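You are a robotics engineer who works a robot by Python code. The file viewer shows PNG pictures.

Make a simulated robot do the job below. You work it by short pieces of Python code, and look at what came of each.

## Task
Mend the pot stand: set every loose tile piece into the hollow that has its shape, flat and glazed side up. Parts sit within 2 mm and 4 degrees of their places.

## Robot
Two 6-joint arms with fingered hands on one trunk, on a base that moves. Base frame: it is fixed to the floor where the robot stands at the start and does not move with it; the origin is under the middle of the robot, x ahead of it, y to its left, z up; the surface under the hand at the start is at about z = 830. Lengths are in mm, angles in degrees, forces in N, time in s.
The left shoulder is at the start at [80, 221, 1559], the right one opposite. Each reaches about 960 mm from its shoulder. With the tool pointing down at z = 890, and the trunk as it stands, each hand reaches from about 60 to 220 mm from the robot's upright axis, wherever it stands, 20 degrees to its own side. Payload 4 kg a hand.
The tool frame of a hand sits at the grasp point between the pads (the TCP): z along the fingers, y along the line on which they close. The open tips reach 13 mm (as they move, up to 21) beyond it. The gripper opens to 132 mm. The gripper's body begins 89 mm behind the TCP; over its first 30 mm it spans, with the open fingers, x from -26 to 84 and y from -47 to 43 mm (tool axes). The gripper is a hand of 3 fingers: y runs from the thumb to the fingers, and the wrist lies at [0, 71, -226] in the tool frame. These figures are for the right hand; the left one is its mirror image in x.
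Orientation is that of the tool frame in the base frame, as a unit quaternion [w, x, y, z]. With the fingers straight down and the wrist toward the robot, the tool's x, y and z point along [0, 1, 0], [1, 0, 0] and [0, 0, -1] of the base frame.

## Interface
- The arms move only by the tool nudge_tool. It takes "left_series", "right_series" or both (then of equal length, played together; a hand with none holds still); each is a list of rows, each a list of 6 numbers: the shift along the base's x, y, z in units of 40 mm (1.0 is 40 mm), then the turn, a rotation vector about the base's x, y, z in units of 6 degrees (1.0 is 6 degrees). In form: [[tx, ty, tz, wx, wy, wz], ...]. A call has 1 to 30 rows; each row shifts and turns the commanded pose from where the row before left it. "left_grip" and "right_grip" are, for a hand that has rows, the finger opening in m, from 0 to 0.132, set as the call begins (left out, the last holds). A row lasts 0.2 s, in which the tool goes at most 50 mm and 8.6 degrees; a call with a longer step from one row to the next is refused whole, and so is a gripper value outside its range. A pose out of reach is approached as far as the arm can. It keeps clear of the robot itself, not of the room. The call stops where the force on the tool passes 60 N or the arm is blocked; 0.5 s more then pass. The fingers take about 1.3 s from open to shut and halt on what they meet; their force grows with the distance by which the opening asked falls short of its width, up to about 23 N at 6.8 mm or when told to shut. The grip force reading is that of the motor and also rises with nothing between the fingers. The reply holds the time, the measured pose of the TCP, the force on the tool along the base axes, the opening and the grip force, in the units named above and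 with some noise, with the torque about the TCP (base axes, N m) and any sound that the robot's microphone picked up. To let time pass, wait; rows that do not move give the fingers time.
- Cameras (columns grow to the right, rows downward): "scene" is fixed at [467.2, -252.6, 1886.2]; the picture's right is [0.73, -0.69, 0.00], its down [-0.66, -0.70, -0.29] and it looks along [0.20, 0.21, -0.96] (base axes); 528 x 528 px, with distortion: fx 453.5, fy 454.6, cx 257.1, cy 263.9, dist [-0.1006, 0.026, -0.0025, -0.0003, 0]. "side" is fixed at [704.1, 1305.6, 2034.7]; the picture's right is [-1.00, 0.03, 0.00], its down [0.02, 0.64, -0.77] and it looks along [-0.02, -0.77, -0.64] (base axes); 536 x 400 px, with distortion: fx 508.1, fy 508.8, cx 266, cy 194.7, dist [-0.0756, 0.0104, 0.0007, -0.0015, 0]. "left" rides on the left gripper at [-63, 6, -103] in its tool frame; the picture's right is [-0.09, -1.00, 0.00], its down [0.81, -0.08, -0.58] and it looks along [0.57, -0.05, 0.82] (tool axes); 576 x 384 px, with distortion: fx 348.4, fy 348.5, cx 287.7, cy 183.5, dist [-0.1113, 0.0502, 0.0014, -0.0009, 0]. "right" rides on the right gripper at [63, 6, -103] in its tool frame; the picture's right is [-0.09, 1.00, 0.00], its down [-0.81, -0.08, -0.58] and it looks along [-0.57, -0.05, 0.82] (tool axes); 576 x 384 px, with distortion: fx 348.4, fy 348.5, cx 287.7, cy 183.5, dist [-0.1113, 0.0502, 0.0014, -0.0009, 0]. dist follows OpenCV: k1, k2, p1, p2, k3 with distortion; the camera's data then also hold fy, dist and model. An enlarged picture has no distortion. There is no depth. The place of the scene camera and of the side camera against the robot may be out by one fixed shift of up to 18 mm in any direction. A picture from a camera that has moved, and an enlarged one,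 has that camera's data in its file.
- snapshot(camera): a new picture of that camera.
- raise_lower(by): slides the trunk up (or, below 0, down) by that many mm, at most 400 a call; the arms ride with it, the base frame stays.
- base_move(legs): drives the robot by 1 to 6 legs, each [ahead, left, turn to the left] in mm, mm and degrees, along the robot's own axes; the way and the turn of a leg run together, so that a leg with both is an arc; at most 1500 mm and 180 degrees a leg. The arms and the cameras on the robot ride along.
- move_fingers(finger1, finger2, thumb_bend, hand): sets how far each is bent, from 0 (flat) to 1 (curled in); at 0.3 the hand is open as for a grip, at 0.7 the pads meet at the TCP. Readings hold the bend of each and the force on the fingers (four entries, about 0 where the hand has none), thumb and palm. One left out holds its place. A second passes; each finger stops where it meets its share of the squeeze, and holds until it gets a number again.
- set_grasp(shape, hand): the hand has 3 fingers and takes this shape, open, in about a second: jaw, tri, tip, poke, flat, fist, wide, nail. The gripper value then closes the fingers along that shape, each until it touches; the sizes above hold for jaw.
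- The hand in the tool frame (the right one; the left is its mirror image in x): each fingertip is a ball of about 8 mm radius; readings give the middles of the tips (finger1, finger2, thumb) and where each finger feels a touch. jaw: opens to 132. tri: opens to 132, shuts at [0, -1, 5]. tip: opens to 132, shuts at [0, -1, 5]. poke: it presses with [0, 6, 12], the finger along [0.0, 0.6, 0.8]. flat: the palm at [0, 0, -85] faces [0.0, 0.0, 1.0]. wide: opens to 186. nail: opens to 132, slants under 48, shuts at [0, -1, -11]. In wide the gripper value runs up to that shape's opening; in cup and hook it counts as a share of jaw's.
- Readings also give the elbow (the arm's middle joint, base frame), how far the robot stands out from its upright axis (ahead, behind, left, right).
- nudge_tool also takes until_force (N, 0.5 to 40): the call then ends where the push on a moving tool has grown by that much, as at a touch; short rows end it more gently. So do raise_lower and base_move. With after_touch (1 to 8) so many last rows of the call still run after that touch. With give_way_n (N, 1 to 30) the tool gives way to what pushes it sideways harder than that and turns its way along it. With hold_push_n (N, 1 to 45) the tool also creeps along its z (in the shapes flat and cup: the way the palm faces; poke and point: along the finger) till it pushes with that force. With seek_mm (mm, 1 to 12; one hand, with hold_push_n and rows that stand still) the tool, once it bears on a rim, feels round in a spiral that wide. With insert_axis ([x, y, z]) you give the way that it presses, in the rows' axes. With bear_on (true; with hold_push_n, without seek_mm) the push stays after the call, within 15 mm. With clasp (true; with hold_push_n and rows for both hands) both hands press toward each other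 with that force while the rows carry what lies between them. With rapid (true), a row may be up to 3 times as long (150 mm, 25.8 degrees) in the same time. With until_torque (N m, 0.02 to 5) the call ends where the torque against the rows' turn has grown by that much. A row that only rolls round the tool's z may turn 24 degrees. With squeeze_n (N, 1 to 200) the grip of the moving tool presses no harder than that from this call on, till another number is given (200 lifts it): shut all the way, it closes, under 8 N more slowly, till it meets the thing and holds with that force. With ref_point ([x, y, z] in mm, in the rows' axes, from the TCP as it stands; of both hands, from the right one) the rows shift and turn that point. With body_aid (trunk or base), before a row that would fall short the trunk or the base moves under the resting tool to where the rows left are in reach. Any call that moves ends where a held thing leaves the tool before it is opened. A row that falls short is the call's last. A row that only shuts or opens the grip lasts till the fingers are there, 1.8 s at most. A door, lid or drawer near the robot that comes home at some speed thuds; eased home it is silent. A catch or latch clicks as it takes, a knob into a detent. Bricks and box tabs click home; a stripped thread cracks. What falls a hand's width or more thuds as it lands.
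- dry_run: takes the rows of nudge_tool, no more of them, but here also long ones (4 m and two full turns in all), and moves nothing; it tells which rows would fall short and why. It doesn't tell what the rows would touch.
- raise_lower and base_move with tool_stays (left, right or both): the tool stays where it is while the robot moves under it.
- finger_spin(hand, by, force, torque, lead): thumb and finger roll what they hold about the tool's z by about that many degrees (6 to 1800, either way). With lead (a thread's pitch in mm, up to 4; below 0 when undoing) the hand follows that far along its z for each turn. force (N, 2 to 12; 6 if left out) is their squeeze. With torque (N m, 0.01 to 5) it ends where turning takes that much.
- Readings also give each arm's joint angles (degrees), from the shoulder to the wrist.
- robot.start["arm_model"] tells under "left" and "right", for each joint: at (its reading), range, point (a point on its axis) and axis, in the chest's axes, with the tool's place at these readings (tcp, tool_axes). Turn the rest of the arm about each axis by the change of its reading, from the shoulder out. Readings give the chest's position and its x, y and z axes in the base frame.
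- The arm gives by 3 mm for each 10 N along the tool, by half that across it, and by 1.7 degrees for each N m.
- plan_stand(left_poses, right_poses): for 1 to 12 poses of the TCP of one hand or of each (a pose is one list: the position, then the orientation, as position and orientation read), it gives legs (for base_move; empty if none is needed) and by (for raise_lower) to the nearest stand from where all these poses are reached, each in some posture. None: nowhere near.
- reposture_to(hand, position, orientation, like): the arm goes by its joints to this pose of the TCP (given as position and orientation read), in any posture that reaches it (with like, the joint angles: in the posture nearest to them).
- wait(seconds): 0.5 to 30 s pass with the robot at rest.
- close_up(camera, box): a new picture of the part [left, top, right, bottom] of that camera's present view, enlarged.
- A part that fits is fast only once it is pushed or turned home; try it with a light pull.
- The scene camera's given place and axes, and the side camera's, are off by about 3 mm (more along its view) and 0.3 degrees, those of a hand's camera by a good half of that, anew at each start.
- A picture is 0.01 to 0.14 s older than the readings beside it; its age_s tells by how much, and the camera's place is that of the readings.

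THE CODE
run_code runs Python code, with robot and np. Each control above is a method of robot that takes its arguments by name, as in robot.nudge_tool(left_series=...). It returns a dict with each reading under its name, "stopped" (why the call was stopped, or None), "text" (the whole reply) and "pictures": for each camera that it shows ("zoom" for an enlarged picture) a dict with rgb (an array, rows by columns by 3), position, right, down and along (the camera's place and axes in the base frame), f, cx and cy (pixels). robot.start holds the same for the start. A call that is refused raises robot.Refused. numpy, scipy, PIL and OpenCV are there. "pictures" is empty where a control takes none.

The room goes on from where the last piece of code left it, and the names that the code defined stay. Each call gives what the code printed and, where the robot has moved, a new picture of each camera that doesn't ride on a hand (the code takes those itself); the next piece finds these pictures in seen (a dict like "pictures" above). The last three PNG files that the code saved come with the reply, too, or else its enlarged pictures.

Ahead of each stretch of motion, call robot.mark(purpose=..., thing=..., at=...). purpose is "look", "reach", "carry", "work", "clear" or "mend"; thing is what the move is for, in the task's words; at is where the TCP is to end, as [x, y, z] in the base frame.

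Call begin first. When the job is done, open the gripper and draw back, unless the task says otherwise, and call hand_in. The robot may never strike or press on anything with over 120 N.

Request:
begin()

```text
The code runs in /workdir/runs/start0.
t: 0.0
left_position: [600.6, 220.0, 942.6]
left_orientation: [0.0, 0.707, 0.707, -0.001]
left_force: [-0.6, 0.3, 0.2]
left_wrist_torque: [0.01, 0.0, 0.02]
left_gripper_width: 132.0
left_finger_force: 0.2
left_shape: jaw
left_bend: [0.3, 0.3, 0.3]
left_finger forces: [0.0, 0.0, 0.0, 0.1, 0.1, 0.0]
left_fingertips: [[-11.7, 72.9, 4.7], [12.2, 73.4, 4.9], [-0.1, -75.0, 4.1]]
left_joint angles: [0.0, 38.8, 0.0, 37.3, 0.0, -115.9, 0.0]
left_elbow: [344.2, 221.9, 1289.8]
right_position: [601.0, -220.5, 943.2]
right_orientation: [-0.001, 0.706, 0.708, 0.0]
right_force: [0.4, -0.4, -0.4]
right_wrist_torque: [0.0, -0.02, 0.03]
right_gripper_width: 131.7
right_finger_force: 0.1
right_shape: jaw
right_bend: [0.3, 0.3, 0.3]
right_finger forces: [0.0, 0.1, 0.0, 0.0, 0.0, 0.0]
right_fingertips: [[11.9, 73.4, 5.1], [-11.9, 74.0, 5.5], [0.8, -75.2, 3.6]]
right_joint angles: [0.0, 38.7, 0.0, 37.4, 0.0, -115.9, 0.0]
right_elbow: [344.1, -219.6, 1289.0]
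trunk travel left (down, up): [-811.0, 29.0]
robot x, y, heading: [0.6, 0.8, -0.2]
stands out: [726.0, 290.0, 293.0, 293.0]
chest position: [6.7, 1.1, 1558.8]
chest axes: [[1.0, 0.0, -0.0036], [0.0, 1.0, 0.0], [0.0036, 0.0, 1.0]]
at 0 s; pictures: scene, side
```

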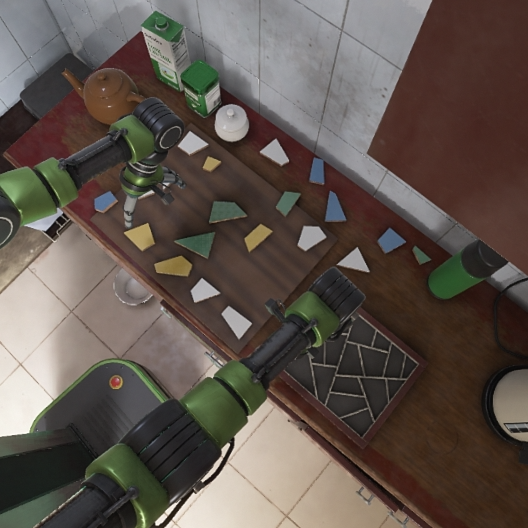

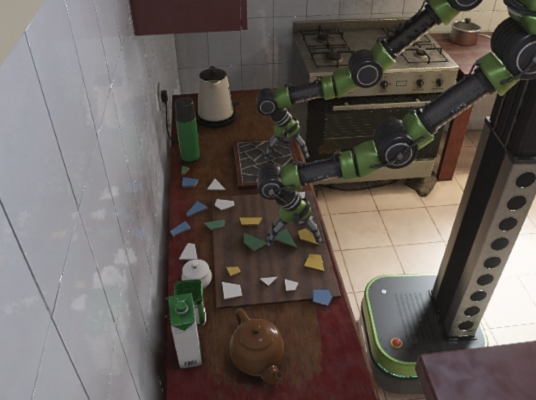

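```python
from PIL import Image
import cv2, os
print(robot.start.keys())
print(robot.start['pictures'].keys())
for k,v in robot.start['pictures'].items():
    print(k, {a:(b if a!='rgb' else b.shape) for a,b in v.items()})
print(robot.start['arm_model'])
def save(p,name):
    Image.fromarray(p['rgb'] if isinstance(p,dict) else p).save(name)
r=robot.close_up(camera='scene', box=[260,280,440,460])
print(r['text']); print({a:(b if a!='rgb' else b.shape) for a,b in r['pictures']['zoom'].items()})
save(r['pictures']['zoom'],'z1.png')
R0=robot.snapshot(camera='right'); save(R0['pictures']['right'],'r0.png')
L0=robot.snapshot(camera='left'); save(L0['pictures']['left'],'l0.png')
print({a:(b if a!='rgb' else b.shape) for a,b in R0['pictures']['right'].items()})
```

```text
dict_keys(['stopped', 'text', 't', 'left_position', 'left_orientation', 'left_force', 'left_wrist_torque', 'left_gripper_width', 'left_finger_force', 'left_shape', 'left_bend', 'left_finger forces', 'left_fingertips', 'left_joint angles', 'left_elbow', 'right_position', 'right_orientation', 'right_force', 'right_wrist_torque', 'right_gripper_width', 'right_finger_force', 'right_shape', 'right_bend', 'right_finger forces', 'right_fingertips', 'right_joint angles', 'right_elbow', 'trunk travel left (down, up)', 'robot x, y, heading', 'stands out', 'chest position', 'chest axes', 'pictures', 'arm_model'])
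dict_keys(['scene', 'right', 'left', 'side'])
scene {'position': array([ 467.2, -252.6, 1886.2]), 'right': array([ 0.7263, -0.6874,  0.    ]), 'down': array([-0.658 , -0.6953, -0.2891]), 'along': array([ 0.1987,  0.21  , -0.9573]), 'f': 453.5, 'cx': 257.1, 'cy': 263.9, 'fy': 454.6, 'dist': array([-0.1006,  0.026 , -0.0025, -0.0003,  0.    ]), 'model': 'radial', 'age_s': 0.107, 'rgb': (528, 528, 3)}
right {'position': array([ 605.7, -158.5, 1045.2]), 'right': array([ 9.957e-01, -9.280e-02,  8.000e-04]), 'down': array([-0.0765, -0.8148,  0.5747]), 'along': array([-0.0527, -0.5722, -0.8184]), 'f': 348.4, 'cx': 287.7, 'cy': 183.5, 'fy': 348.5, 'dist': array([-0.1113,  0.0502,  0.0014, -0.0009,  0.    ]), 'model': 'radial', 'age_s': 0.039, 'rgb': (384, 576, 3)}
left {'position': array([ 604.9,  158.5, 1044.8]), 'right': array([-9.956e-01, -9.350e-02, -2.000e-04]), 'down': array([-0.0766,  0.8154,  0.5738]), 'along': array([-0.0534,  0.5713, -0.8191]), 'f': 348.4, 'cx': 287.7, 'cy': 183.5, 'fy': 348.5, 'dist': array([-0.1113,  0.0502,  0.0014, -0.0009,  0.    ]), 'model': 'radial', 'age_s': 0.033, 'rgb': (384, 576, 3)}
side {'position': array([ 704.1, 1305.6, 2034.7]), 'right': array([-0.9997,  0.0254,  0.    ]), 'down': array([ 0.0162,  0.6391, -0.769 ]), 'along': array([-0.0195, -0.7687, -0.6393]), 'f': 508.1, 'cx': 266.0, 'cy': 194.7, 'fy': 508.8, 'dist': array([-0.0756,  0.0104,  0.0007, -0.0015,  0.    ]), 'model': 'radial', 'age_s': 0.108, 'rgb': (400, 536, 3)}
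{'left': {'at': [0.0, 38.79, 0.0, 37.3, 0.0, -115.94, 0.0], 'range': [[-107.0, 107.0], [-66.0, 124.0], [0.0, 0.0], [2.0, 147.0], [-164.0, 164.0], [-115.0, 115.0], [-172.0, 172.0]], 'point': [[74.0, 220.8, 104.0], [74.4, 220.8, 0.4], [145.2, 220.8, -87.0], [339.8, 220.8, -267.2], [437.2, 220.8, -330.0], [663.1, 220.8, -385.1], [618.4, 220.8, -439.0]], 'axis': [[-0.0036, 0.0, 1.0], [0.0, -1.0, 0.0], [0.0, 0.0, 0.0], [0.0, -1.0, 0.0], [-0.9715, 0.0, 0.2371], [0.0, -1.0, -0.0001], [0.6382, -0.0001, 0.7699]], 'slides': [False, False, False, False, False, False, False], 'tcp': [593.7, 220.8, -611.2], 'tool_axes': [[0.0, 1.0, 0.0001], [1.0, 0.0, 0.006], [0.006, 0.0001, -1.0]]}, 'right': {'at': [0.0, 38.72, 0.0, 37.37, 0.0, -115.94, 0.01], 'range': [[-107.0, 107.0], [-66.0, 124.0], [0.0, 0.0], [2.0, 147.0], [-164.0, 164.0], [-115.0, 115.0], [-172.0, 172.0]], 'point': [[74.0, -220.8, 104.0], [74.4, -220.8, 0.4], [145.1, -220.8, -87.1], [339.5, -220.8, -267.5], [436.8, -220.8, -330.3], [662.8, -220.8, -385.4], [618.1, -220.8, -439.3]], 'axis': [[0.0036, 0.0, -1.0], [0.0, -1.0, 0.0], [0.0, 0.0, 0.0], [0.0, -1.0, 0.0], [0.9715, 0.0, -0.237], [0.0001, -1.0, 0.0], [-0.6382, -0.0001, -0.7699]], 'slides': [False, False, False, False, False, False, False], 'tcp': [593.4, -220.8, -611.5], 'tool_axes': [[0.0, 1.0, -0.0001], [1.0, 0.0, 0.006], [0.006, -0.0001, -1.0]]}}
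2.82 times; it has an f, cx and cy of its own
{'position': array([ 467.2, -252.6, 1886.2]), 'right': array([ 0.7263, -0.6874,  0.    ]), 'down': array([-0.658 , -0.6953, -0.2891]), 'along': array([ 0.1987,  0.21  , -0.9573]), 'f': 1277.0, 'cx': -7.6, 'cy': -45.3, 'age_s': 0.107, 'rgb': (528, 528, 3)}
{'position': array([ 605.7, -158.5, 1045.2]), 'right': array([ 9.957e-01, -9.280e-02,  8.000e-04]), 'down': array([-0.0765, -0.8148,  0.5747]), 'along': array([-0.0527, -0.5722, -0.8184]), 'f': 348.4, 'cx': 287.7, 'cy': 183.5, 'fy': 348.5, 'dist': array([-0.1113,  0.0502,  0.0014, -0.0009,  0.    ]), 'model': 'radial', 'age_s': 0.039, 'rgb': (384, 576, 3)}
at 0 s; pictures: z1.png, r0.png, l0.png
```

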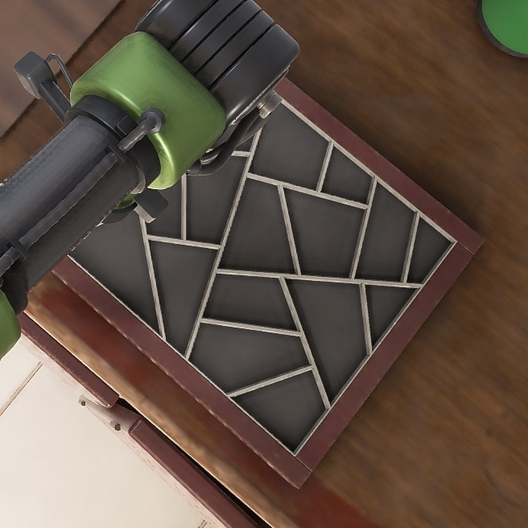

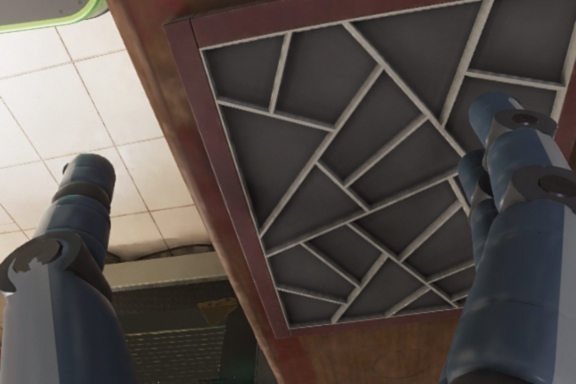

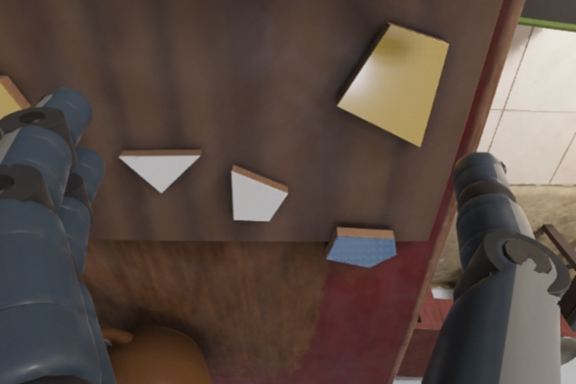

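```python
import pickle, time
def project(p, X):
    X=np.atleast_2d(np.asarray(X,float))
    d=X-p['position']
    x=d@p['right']; y=d@p['down']; z=d@p['along']
    x=x/z; y=y/z
    if 'dist' in p and p.get('dist') is not None:
        k1,k2,p1,p2,k3=p['dist']
        r2=x*x+y*y
        rad=1+k1*r2+k2*r2*r2+k3*r2**3
        xd=x*rad+2*p1*x*y+p2*(r2+2*x*x); yd=y*rad+p1*(r2+2*y*y)+2*p2*x*y
        x,y=xd,yd
    return np.stack([p['f']*x+p['cx'], p.get('fy',p['f'])*y+p['cy']],1)
def ray(p, uv):
    uv=np.atleast_2d(np.asarray(uv,float))
    x=(uv[:,0]-p['cx'])/p['f']; y=(uv[:,1]-p['cy'])/p.get('fy',p['f'])
    if 'dist' in p and p.get('dist') is not None:
        k1,k2,p1,p2,k3=p['dist']
        x0,y0=x.copy(),y.copy()
        for i in range(30):
            r2=x*x+y*y
            rad=1+k1*r2+k2*r2*r2+k3*r2**3
            x=(x0-(2*p1*x*y+p2*(r2+2*x*x)))/rad; y=(y0-(p1*(r2+2*y*y)+2*p2*x*y))/rad
    d=x[:,None]*p['right']+y[:,None]*p['down']+p['along']
    return d/np.linalg.norm(d,axis=1,keepdims=True)
def backproj(p, uv, z):
    d=ray(p,uv)
    t=(z-p['position'][2])/d[:,2]
    return p['position']+d*t[:,None]
def ortho(p, xr, yr, z, res):
    # image: up = +x, left = +y
    xs=np.arange(xr[1],xr[0],-res); ys=np.arange(yr[1],yr[0],-res)
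    Xg,Yg=np.meshgrid(xs,ys,indexing='ij')
    P=np.stack([Xg.ravel(),Yg.ravel(),np.full(Xg.size,z,float)],1)
    uv=project(p,P).astype(np.float32)
    H,W=p['rgb'].shape[:2]
    d=P-p['position']; zz=d@p['along']
    ok=(zz>1)&(np.hypot(d@p['right'],d@p['down'])/np.maximum(zz,1e-6)<1.3)&(uv[:,0]>=0)&(uv[:,0]<=W-1)&(uv[:,1]>=0)&(uv[:,1]<=H-1)
    im=cv2.remap(p['rgb'],uv[:,0].reshape(Xg.shape),uv[:,1].reshape(Xg.shape),cv2.INTER_CUBIC)
    im[~ok.reshape(Xg.shape)]=0
    return im, ok.reshape(Xg.shape)
S0=robot.start['pictures']
c=backproj(S0['scene'],[[85,215],[421,255],[365,442],[425,365],[192,143],[274,151]],830); print(c)
def zooms(camera, boxes):
    return [robot.close_up(camera=camera, box=[int(v) for v in b])['pictures']['zoom'] for b in boxes]
boxes=[]
for u in range(80,440,70):
    for v in range(110,460,70):
        cc=backproj(S0['scene'],[[u+44,v+44]],830)[0]
        if 480<cc[0]<1030 and -520<cc[1]<480:
            boxes.append([u,v,u+88,v+88])
print(len(boxes))
t0=time.time()
ZS=zooms('scene',boxes)
print(time.time()-t0, ZS[0]['f'])
def mosaic(Z,xr,yr,z,res):
    acc=None
    for p in Z:
        im,ok=ortho(p,xr,yr,z,res)
        w=cv2.distanceTransform(ok.astype(np.uint8),cv2.DIST_L2,3).astype(np.float32)**2
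        if acc is None: acc=np.zeros(im.shape,np.float32); W=np.zeros(ok.shape,np.float32)
        acc+=im*w[...,None]; W+=w
    return (acc/np.maximum(W,1e-6)[...,None]).astype(np.uint8)
M=mosaic(ZS,(480,1030),(-520,480),835,0.6)
save(M,'m.png')
print(M.shape)
```

```text
[[ 456.44511156  375.21191177  830.        ]
 [ 997.21869176 -283.92513083  830.        ]
 [ 576.80461724 -485.49828956  830.        ]
 [ 801.15837985 -467.17432184  830.        ]
 [ 791.11881699  342.30881209  830.        ]
 [ 932.62004786  174.19199082  830.        ]]
17
15.060656070709229 2606.0
(917, 1667, 3)
at 0 s; pictures: m.png
```

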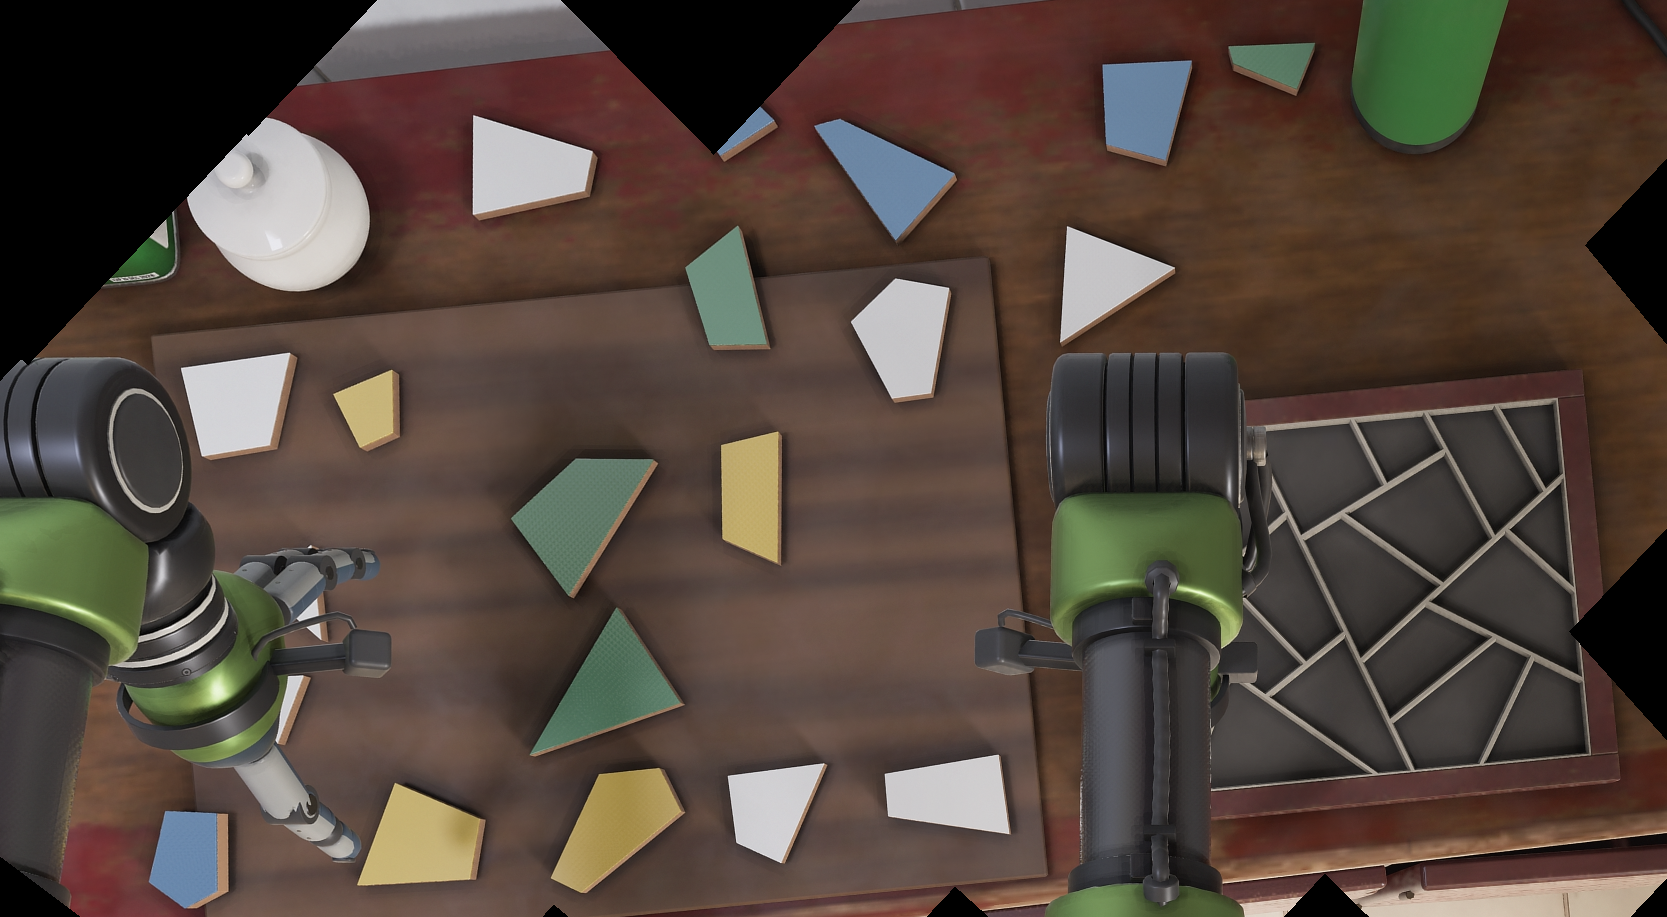

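```python
ZS+=zooms('scene',[[273,126,361,214],[61,157,149,245],[350,330,438,418],[320,370,408,458],[260,320,348,408]])
M=mosaic(ZS,(440,1040),(-520,480),835,0.6); save(M,'m.png')
print(project(S0['side'],[[480,480,830],[1030,480,830],[480,-520,830],[1030,-520,830]]))
boxes=[]
for u in range(160,340,70):
    for v in range(130,320,52):
        boxes.append([u,v,u+89,v+67])
ZD=zooms('side',boxes)
M2=mosaic(ZD,(440,1040),(-520,480),835,0.6); save(M2,'m2.png')
def grid_zooms(cam, n=3, W=576,H=384):
    w=W/n*1.15; h=H/n*1.15
    bs=[]
    for i in range(n):
        for j in range(n):
            u=(W-w)*i/(n-1); v=(H-h)*j/(n-1)
            bs.append([u,v,u+w,v+h])
    return zooms(cam,bs)
t0=time.time()
ZR0=grid_zooms('right',3); ZL0=grid_zooms('left',3)
print(time.time()-t0)
M3=mosaic(ZR0+ZL0,(440,1040),(-520,480),835,0.6); save(M3,'m3.png')
```

```text
[[338.5961378  336.34372225]
 [141.10485021 340.34874103]
 [307.35755193 137.8184062 ]
 [178.94955173 139.68176352]]
14.27266001701355
at 0 s; pictures: m.png, m2.png, m3.png
```

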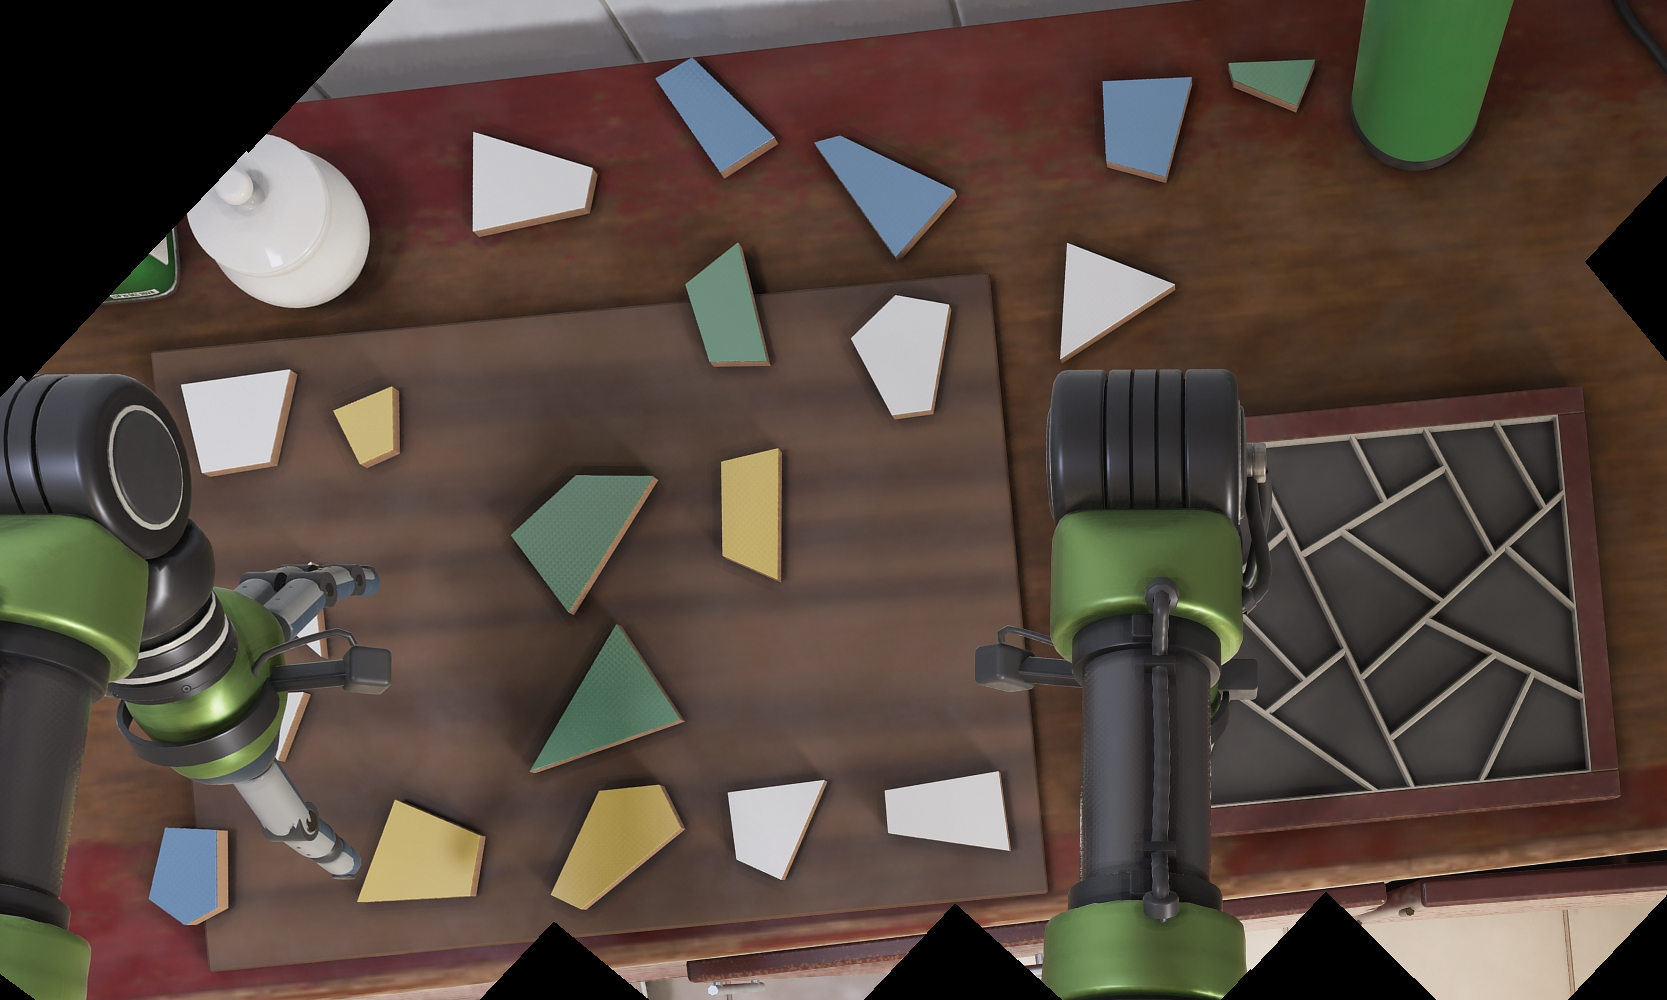

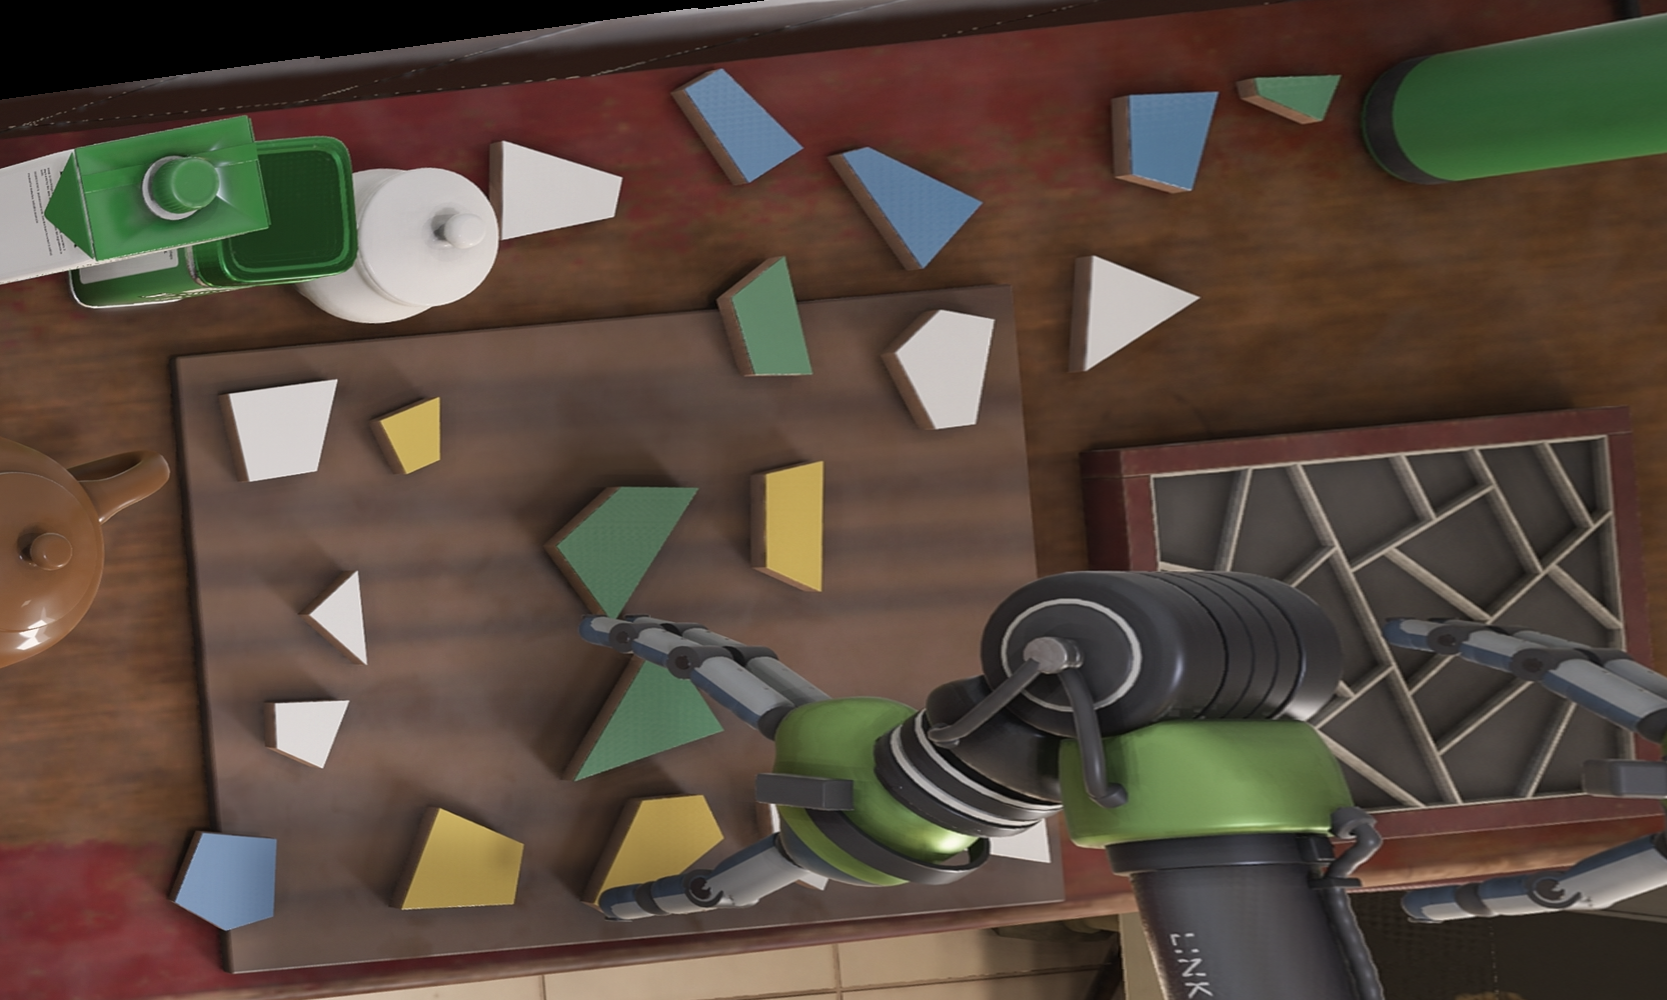

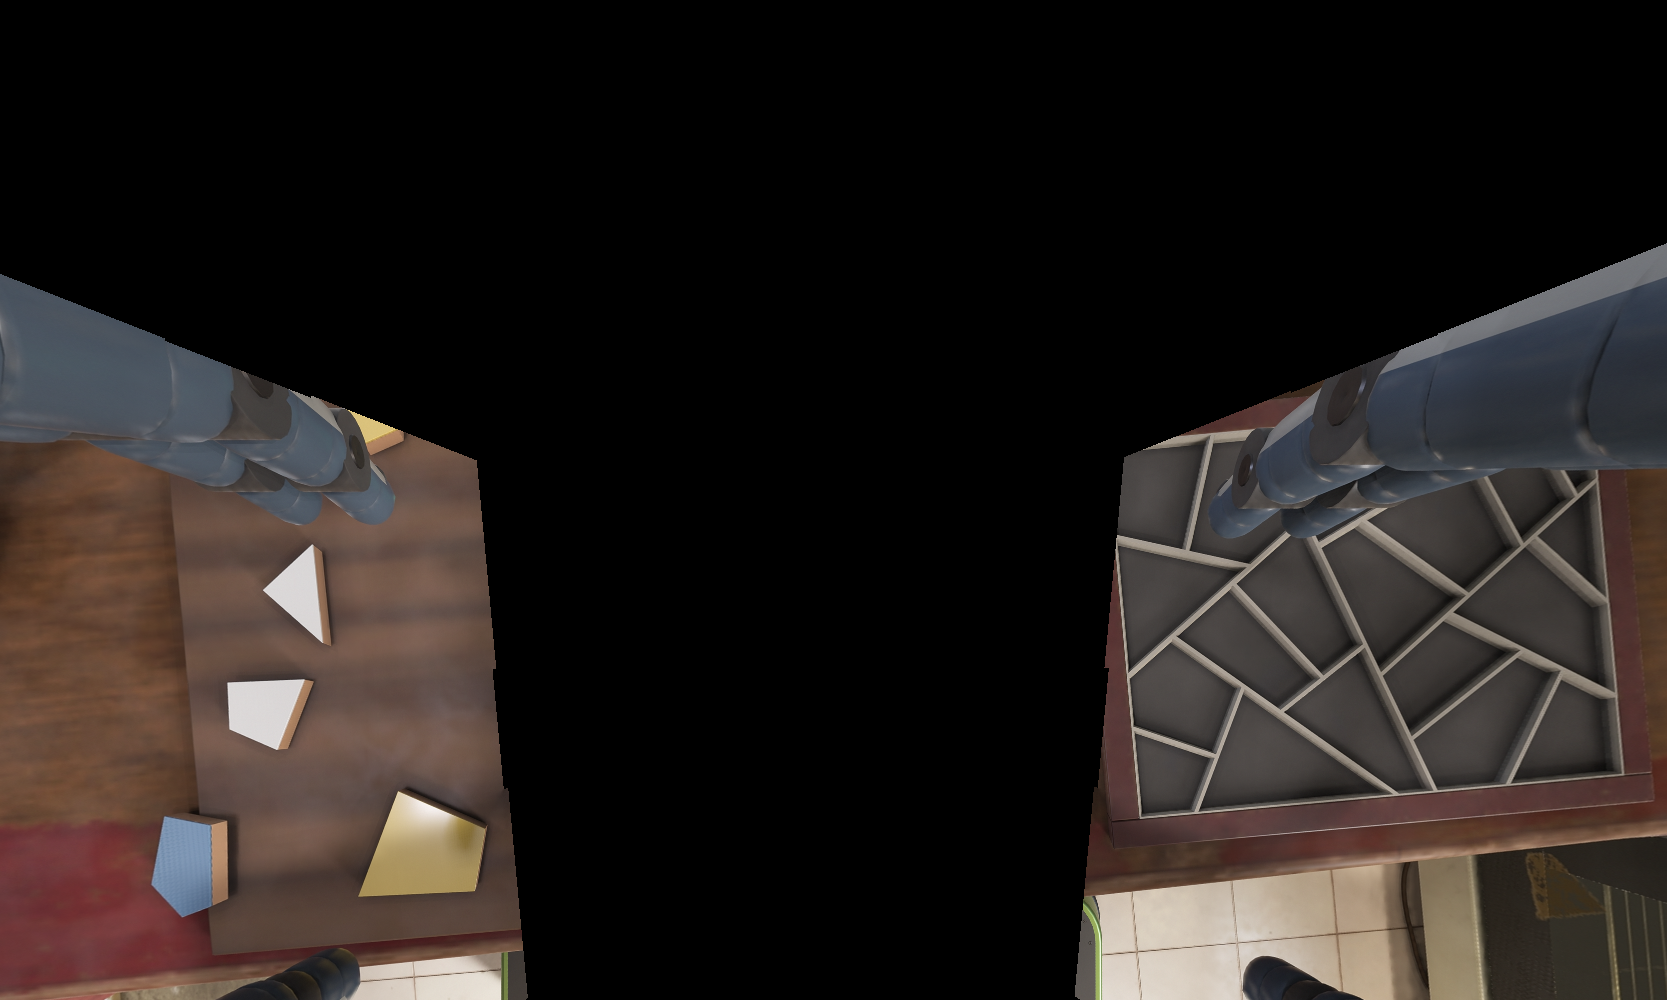

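```python
from scipy.ndimage import map_coordinates
from scipy.optimize import least_squares
from scipy.spatial.transform import Rotation as Rot
def o2w(px,z=835):
    px=np.array(px,float); return np.stack([1040-px[:,1]*0.6,480-px[:,0]*0.6,np.full(len(px),z)],1)
sc_px={0:[(181,384),(290,369),(271,462),(202,472)],1:[(333,411),(392,387),(393,450),(360,465)],2:[(473,132),(592,169),(586,207),(473,231)],
3:[(656,77),(692,58),(774,138),(721,172)],4:[(815,142),(839,136),(955,190),(896,254)],5:[(1103,81),(1192,77),(1166,176),(1107,162)],
6:[(1229,63),(1315,59),(1297,105),(1233,81)],7:[(686,285),(737,242),(766,361),(709,362)],8:[(851,338),(895,295),(948,303),(932,410),(892,415)],
9:[(1067,242),(1175,284),(1061,357)],10:[(511,535),(575,475),(652,476),(568,611)],11:[(721,461),(778,448),(778,578),(722,553)],
12:[(616,624),(680,718),(530,769)],13:[(165,827),(219,829),(217,909),(183,923),(149,898)],14:[(394,800),(479,835),(471,895),(358,901)],
15:[(598,790),(659,785),(680,827),(580,908),(551,895)],16:[(728,792),(823,780),(779,879),(736,859)],17:[(885,790),(998,771),(1009,850),(887,832)]}
sd_px={0:[(229,393),(337,379),(318,471),(248,481)],1:[(380,420),(440,397),(440,459),(408,474)],2:[(502,141),(622,177),(615,215),(502,239)],
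3:[(685,88),(721,68),(802,147),(749,182)],4:[(843,153),(866,147),(982,202),(923,267)],5:[(1129,95),(1217,92),(1191,190),(1132,176)],
6:[(1254,78),(1340,75),(1322,120),(1258,96)],7:[(731,298),(782,256),(812,374),(755,375)],8:[(897,351),(940,309),(994,318),(976,424),(936,429)],
9:[(1092,256),(1200,297),(1086,371)],10:[(558,546),(621,487),(698,488),(614,622)],11:[(766,473),(823,461),(822,591),(766,566)],
13:[(208,832),(276,839),(274,917),(227,930),(182,901)],14:[(439,808),(523,844),(515,904),(402,909)],
18:[(310,616),(358,570),(367,665)],19:[(274,703),(349,700),(323,767),(276,748)]}
lf_px={18:[(263,590),(314,544),(323,641)],19:[(227,682),(304,679),(278,748),(229,728)],13:[(164,816),(211,824),(213,904),(182,917),(152,884)],14:[(398,791),(486,828),(475,890),(359,896)]}
def zoom_on(camera, base, X, margin=1.25, minw=None):
    uv=project(base,X); H,W=base['rgb'].shape[:2]
    c=(uv.min(0)+uv.max(0))/2; s=(uv.max(0)-uv.min(0))*margin+8
    w=max(s[0],s[1]*W/H, W/6 if minw is None else minw); h=w*H/W
    w=min(w,W);h=min(h,H)
    u=np.clip(c[0]-w/2,0,W-w); v=np.clip(c[1]-h/2,0,H-h)
    return robot.close_up(camera=camera, box=[int(u),int(v),int(u+w),int(v+h)])['pictures']['zoom']
def edge_pts(rgb,a,b,cen,rin=5,rout=5,n=24,trim=0.12,thr=14):
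    img=rgb.astype(np.float32)
    d=(b-a); L=np.linalg.norm(d); d=d/L; nrm=np.array([d[1],-d[0]])
    if nrm@(a-cen)<0: nrm=-nrm
    ts=np.arange(-rin-2,rout+2.01,0.25)
    out=[]
    for s in np.linspace(trim,1-trim,n):
        p0=a+d*L*s
        prof=0
        for o in (-1,0,1):
            P=p0+o*d+ts[:,None]*nrm
            prof=prof+np.stack([map_coordinates(img[...,c],[P[:,1],P[:,0]],order=1,mode='nearest') for c in range(3)],1)/3
        g=np.linalg.norm(prof[4:]-prof[:-4],axis=1); tg=ts[2:-2]
        g=np.convolve(g,np.ones(3)/3,'same')
        m=g.max()
        if m<thr*0.5: continue
        cand=[i for i in range(2,len(g)-2) if g[i]>=g[i-1] and g[i]>g[i+1] and g[i]>max(0.35*m,thr*0.5)]
        if not cand: continue
        i=cand[0]
        lo=max(i-3,0); hi=min(i+4,len(g)); w=np.clip(g[lo:hi]-0.6*g[i],0,None)
        out.append(p0+nrm*(w@tg[lo:hi]/w.sum()))
    return np.array(out)
def fit_line(P):
    keep=np.ones(len(P),bool)
    for it in range(5):
        c=P[keep].mean(0); u,s,vt=np.linalg.svd(P[keep]-c); n=vt[1]
        r=(P-c)@n; sd=max(1.4826*np.median(np.abs(r-np.median(r))),0.1)
        k=np.abs(r-np.median(r))<2.5*sd
        if k.sum()>=3: keep=k
    return n,n@c,np.std(r[keep])
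def refine_poly(rgb,V,its=(5,2.5)):
    V=np.array(V,float)
    for r in its:
        cen=V.mean(0); Ls=[]
        for i in range(len(V)):
            P=edge_pts(rgb,V[i],V[(i+1)%len(V)],cen,r,r)
            Ls.append(fit_line(P))
        V=np.array([np.linalg.solve(np.array([Ls[i-1][0],Ls[i][0]]),np.array([Ls[i-1][1],Ls[i][1]])) for i in range(len(V))])
    return V,[l[2] for l in Ls]
obs={}
thumbs={'scene':[],'side':[],'left':[]}
for cam,D in (('scene',sc_px),('side',sd_px),('left',lf_px)):
    for k,px in D.items():
        X=o2w(px); z=zoom_on(cam,S0[cam],X)
        V,sd=refine_poly(z['rgb'],project(z,X),its=(4,2.5) if cam!='left' else (8,3))
        obs[(cam,k)]=(z,V)
        im=cv2.resize(z['rgb'],None,fx=2,fy=2,interpolation=cv2.INTER_CUBIC)
        cv2.polylines(im,[np.round((V*2+0.5)*16).astype(np.int32)],True,(255,0,0),1,cv2.LINE_AA,4)
        c=(V.mean(0)*2).astype(int); hw=int(max(np.ptp(V,axis=0))*1.0+30)
        im=cv2.copyMakeBorder(im,600,600,600,600,cv2.BORDER_CONSTANT)[c[1]+600-hw:c[1]+600+hw,c[0]+600-hw:c[0]+600+hw]
        im=cv2.resize(im,(320,320),interpolation=cv2.INTER_AREA); cv2.putText(im,str(k),(5,25),0,0.8,(255,255,0),2)
        thumbs[cam].append(im)
        print(cam,k,np.round(sd,2))
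def sheet(ims,nc):
    ims=list(ims)
    while len(ims)%nc: ims.append(np.zeros_like(ims[0]))
    return np.vstack([np.hstack(ims[i:i+nc]) for i in range(0,len(ims),nc)])
save(sheet(thumbs['scene'],5),'a.png'); save(sheet(thumbs['side']+thumbs['left'],5),'b.png')
```

```text
scene 0 [0.03 0.08 0.06 0.03]
scene 1 [0.06 0.07 0.09 0.06]
scene 2 [0.04 0.07 0.07 0.04]
scene 3 [0.06 0.1  0.6  0.08]
scene 4 [0.11 0.06 0.18 0.25]
scene 5 [0.04 0.13 0.12 0.11]
scene 6 [0.04 0.09 0.1  0.39]
scene 7 [0.08 0.13 0.14 0.09]
scene 8 [0.07 0.03 0.04 0.05 0.06]
scene 9 [0.06 0.06 0.06]
scene 10 [0.11 0.1  0.6  0.11]
scene 11 [0.04 0.12 0.14 0.06]
scene 12 [0.21 0.49 0.08]
scene 13 [0.12 0.69 0.18 0.09 0.12]
scene 14 [0.06 0.49 0.15 0.03]
scene 15 [0.09 0.15 0.13 0.06 0.07]
scene 16 [0.03 0.07 0.07 0.03]
scene 17 [0.04 0.03 0.08 0.04]
side 0 [0.05 0.06 0.06 0.06]
side 1 [0.05 0.07 0.04 0.07]
side 2 [0.05 0.06 0.07 0.05]
side 3 [0.09 0.11 0.04 0.09]
side 4 [0.16 0.04 0.04 0.07]
side 5 [0.06 0.05 0.1  0.09]
side 6 [0.06 0.04 0.54 0.05]
side 7 [0.09 0.06 0.05 0.13]
side 8 [0.02 0.06 0.07 0.05 0.06]
side 9 [0.04 0.07 0.2 ]
side 10 [0.07 0.09 0.07 0.06]
side 11 [0.09 0.07 0.07 0.07]
side 13 [0.11 0.09 0.08 0.15 0.1 ]
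side 14 [0.05 0.06 0.07 0.05]
side 18 [0.05 0.08 0.07]
side 19 [0.08 0.05 0.05 0.08]
left 18 [0.05 0.16 0.06]
left 19 [0.09 0.03 0.04 0.05]
left 13 [0.33 0.25 0.07 0.1  0.08]
left 14 [0.09 0.09 0.05 0.06]
at 0 s; pictures: a.png, b.png
```

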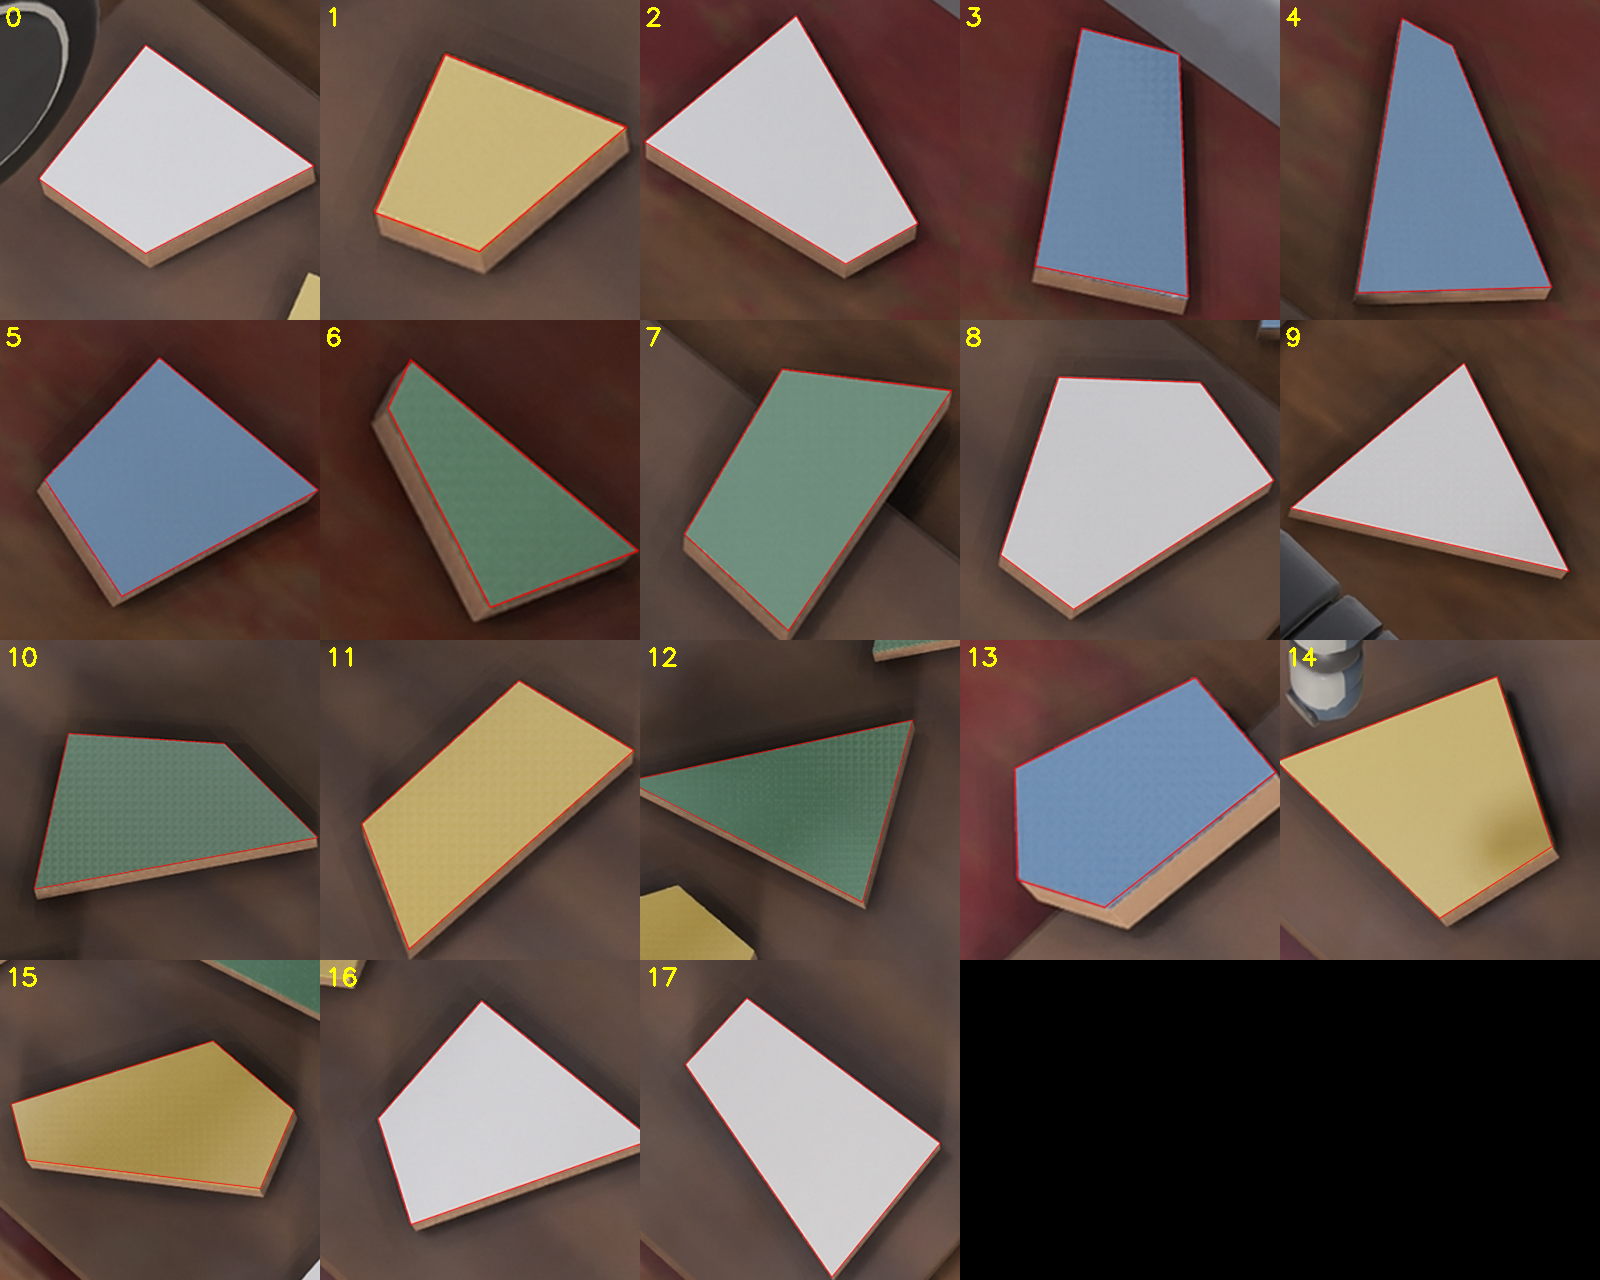

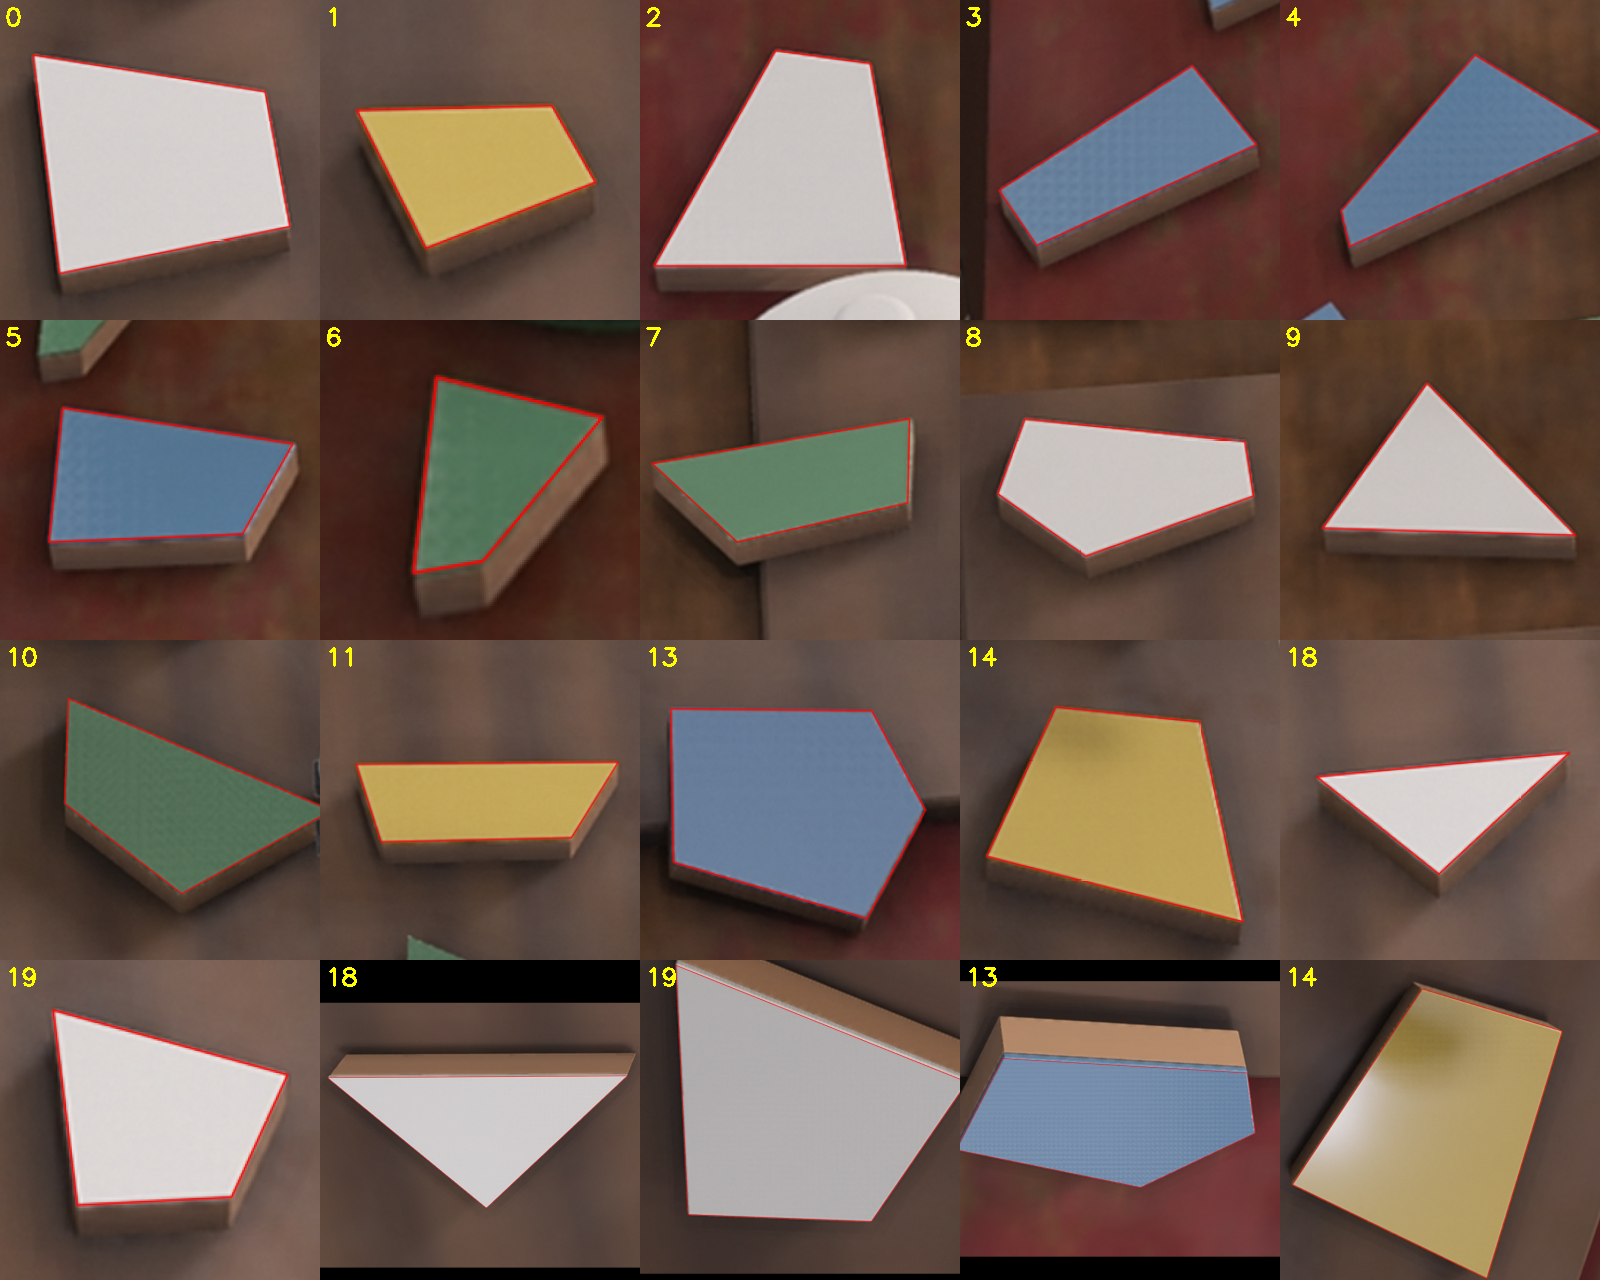

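```python
zr=zooms('right',[[160,0,370,140],[220,130,430,270],[240,230,450,370]])
for i,z in enumerate(zr): save(cv2.resize(z['rgb'],None,fx=2,fy=2,interpolation=cv2.INTER_CUBIC),f'z{i}.png')
```

```text
at 0 s; pictures: z0.png, z1.png, z2.png
```

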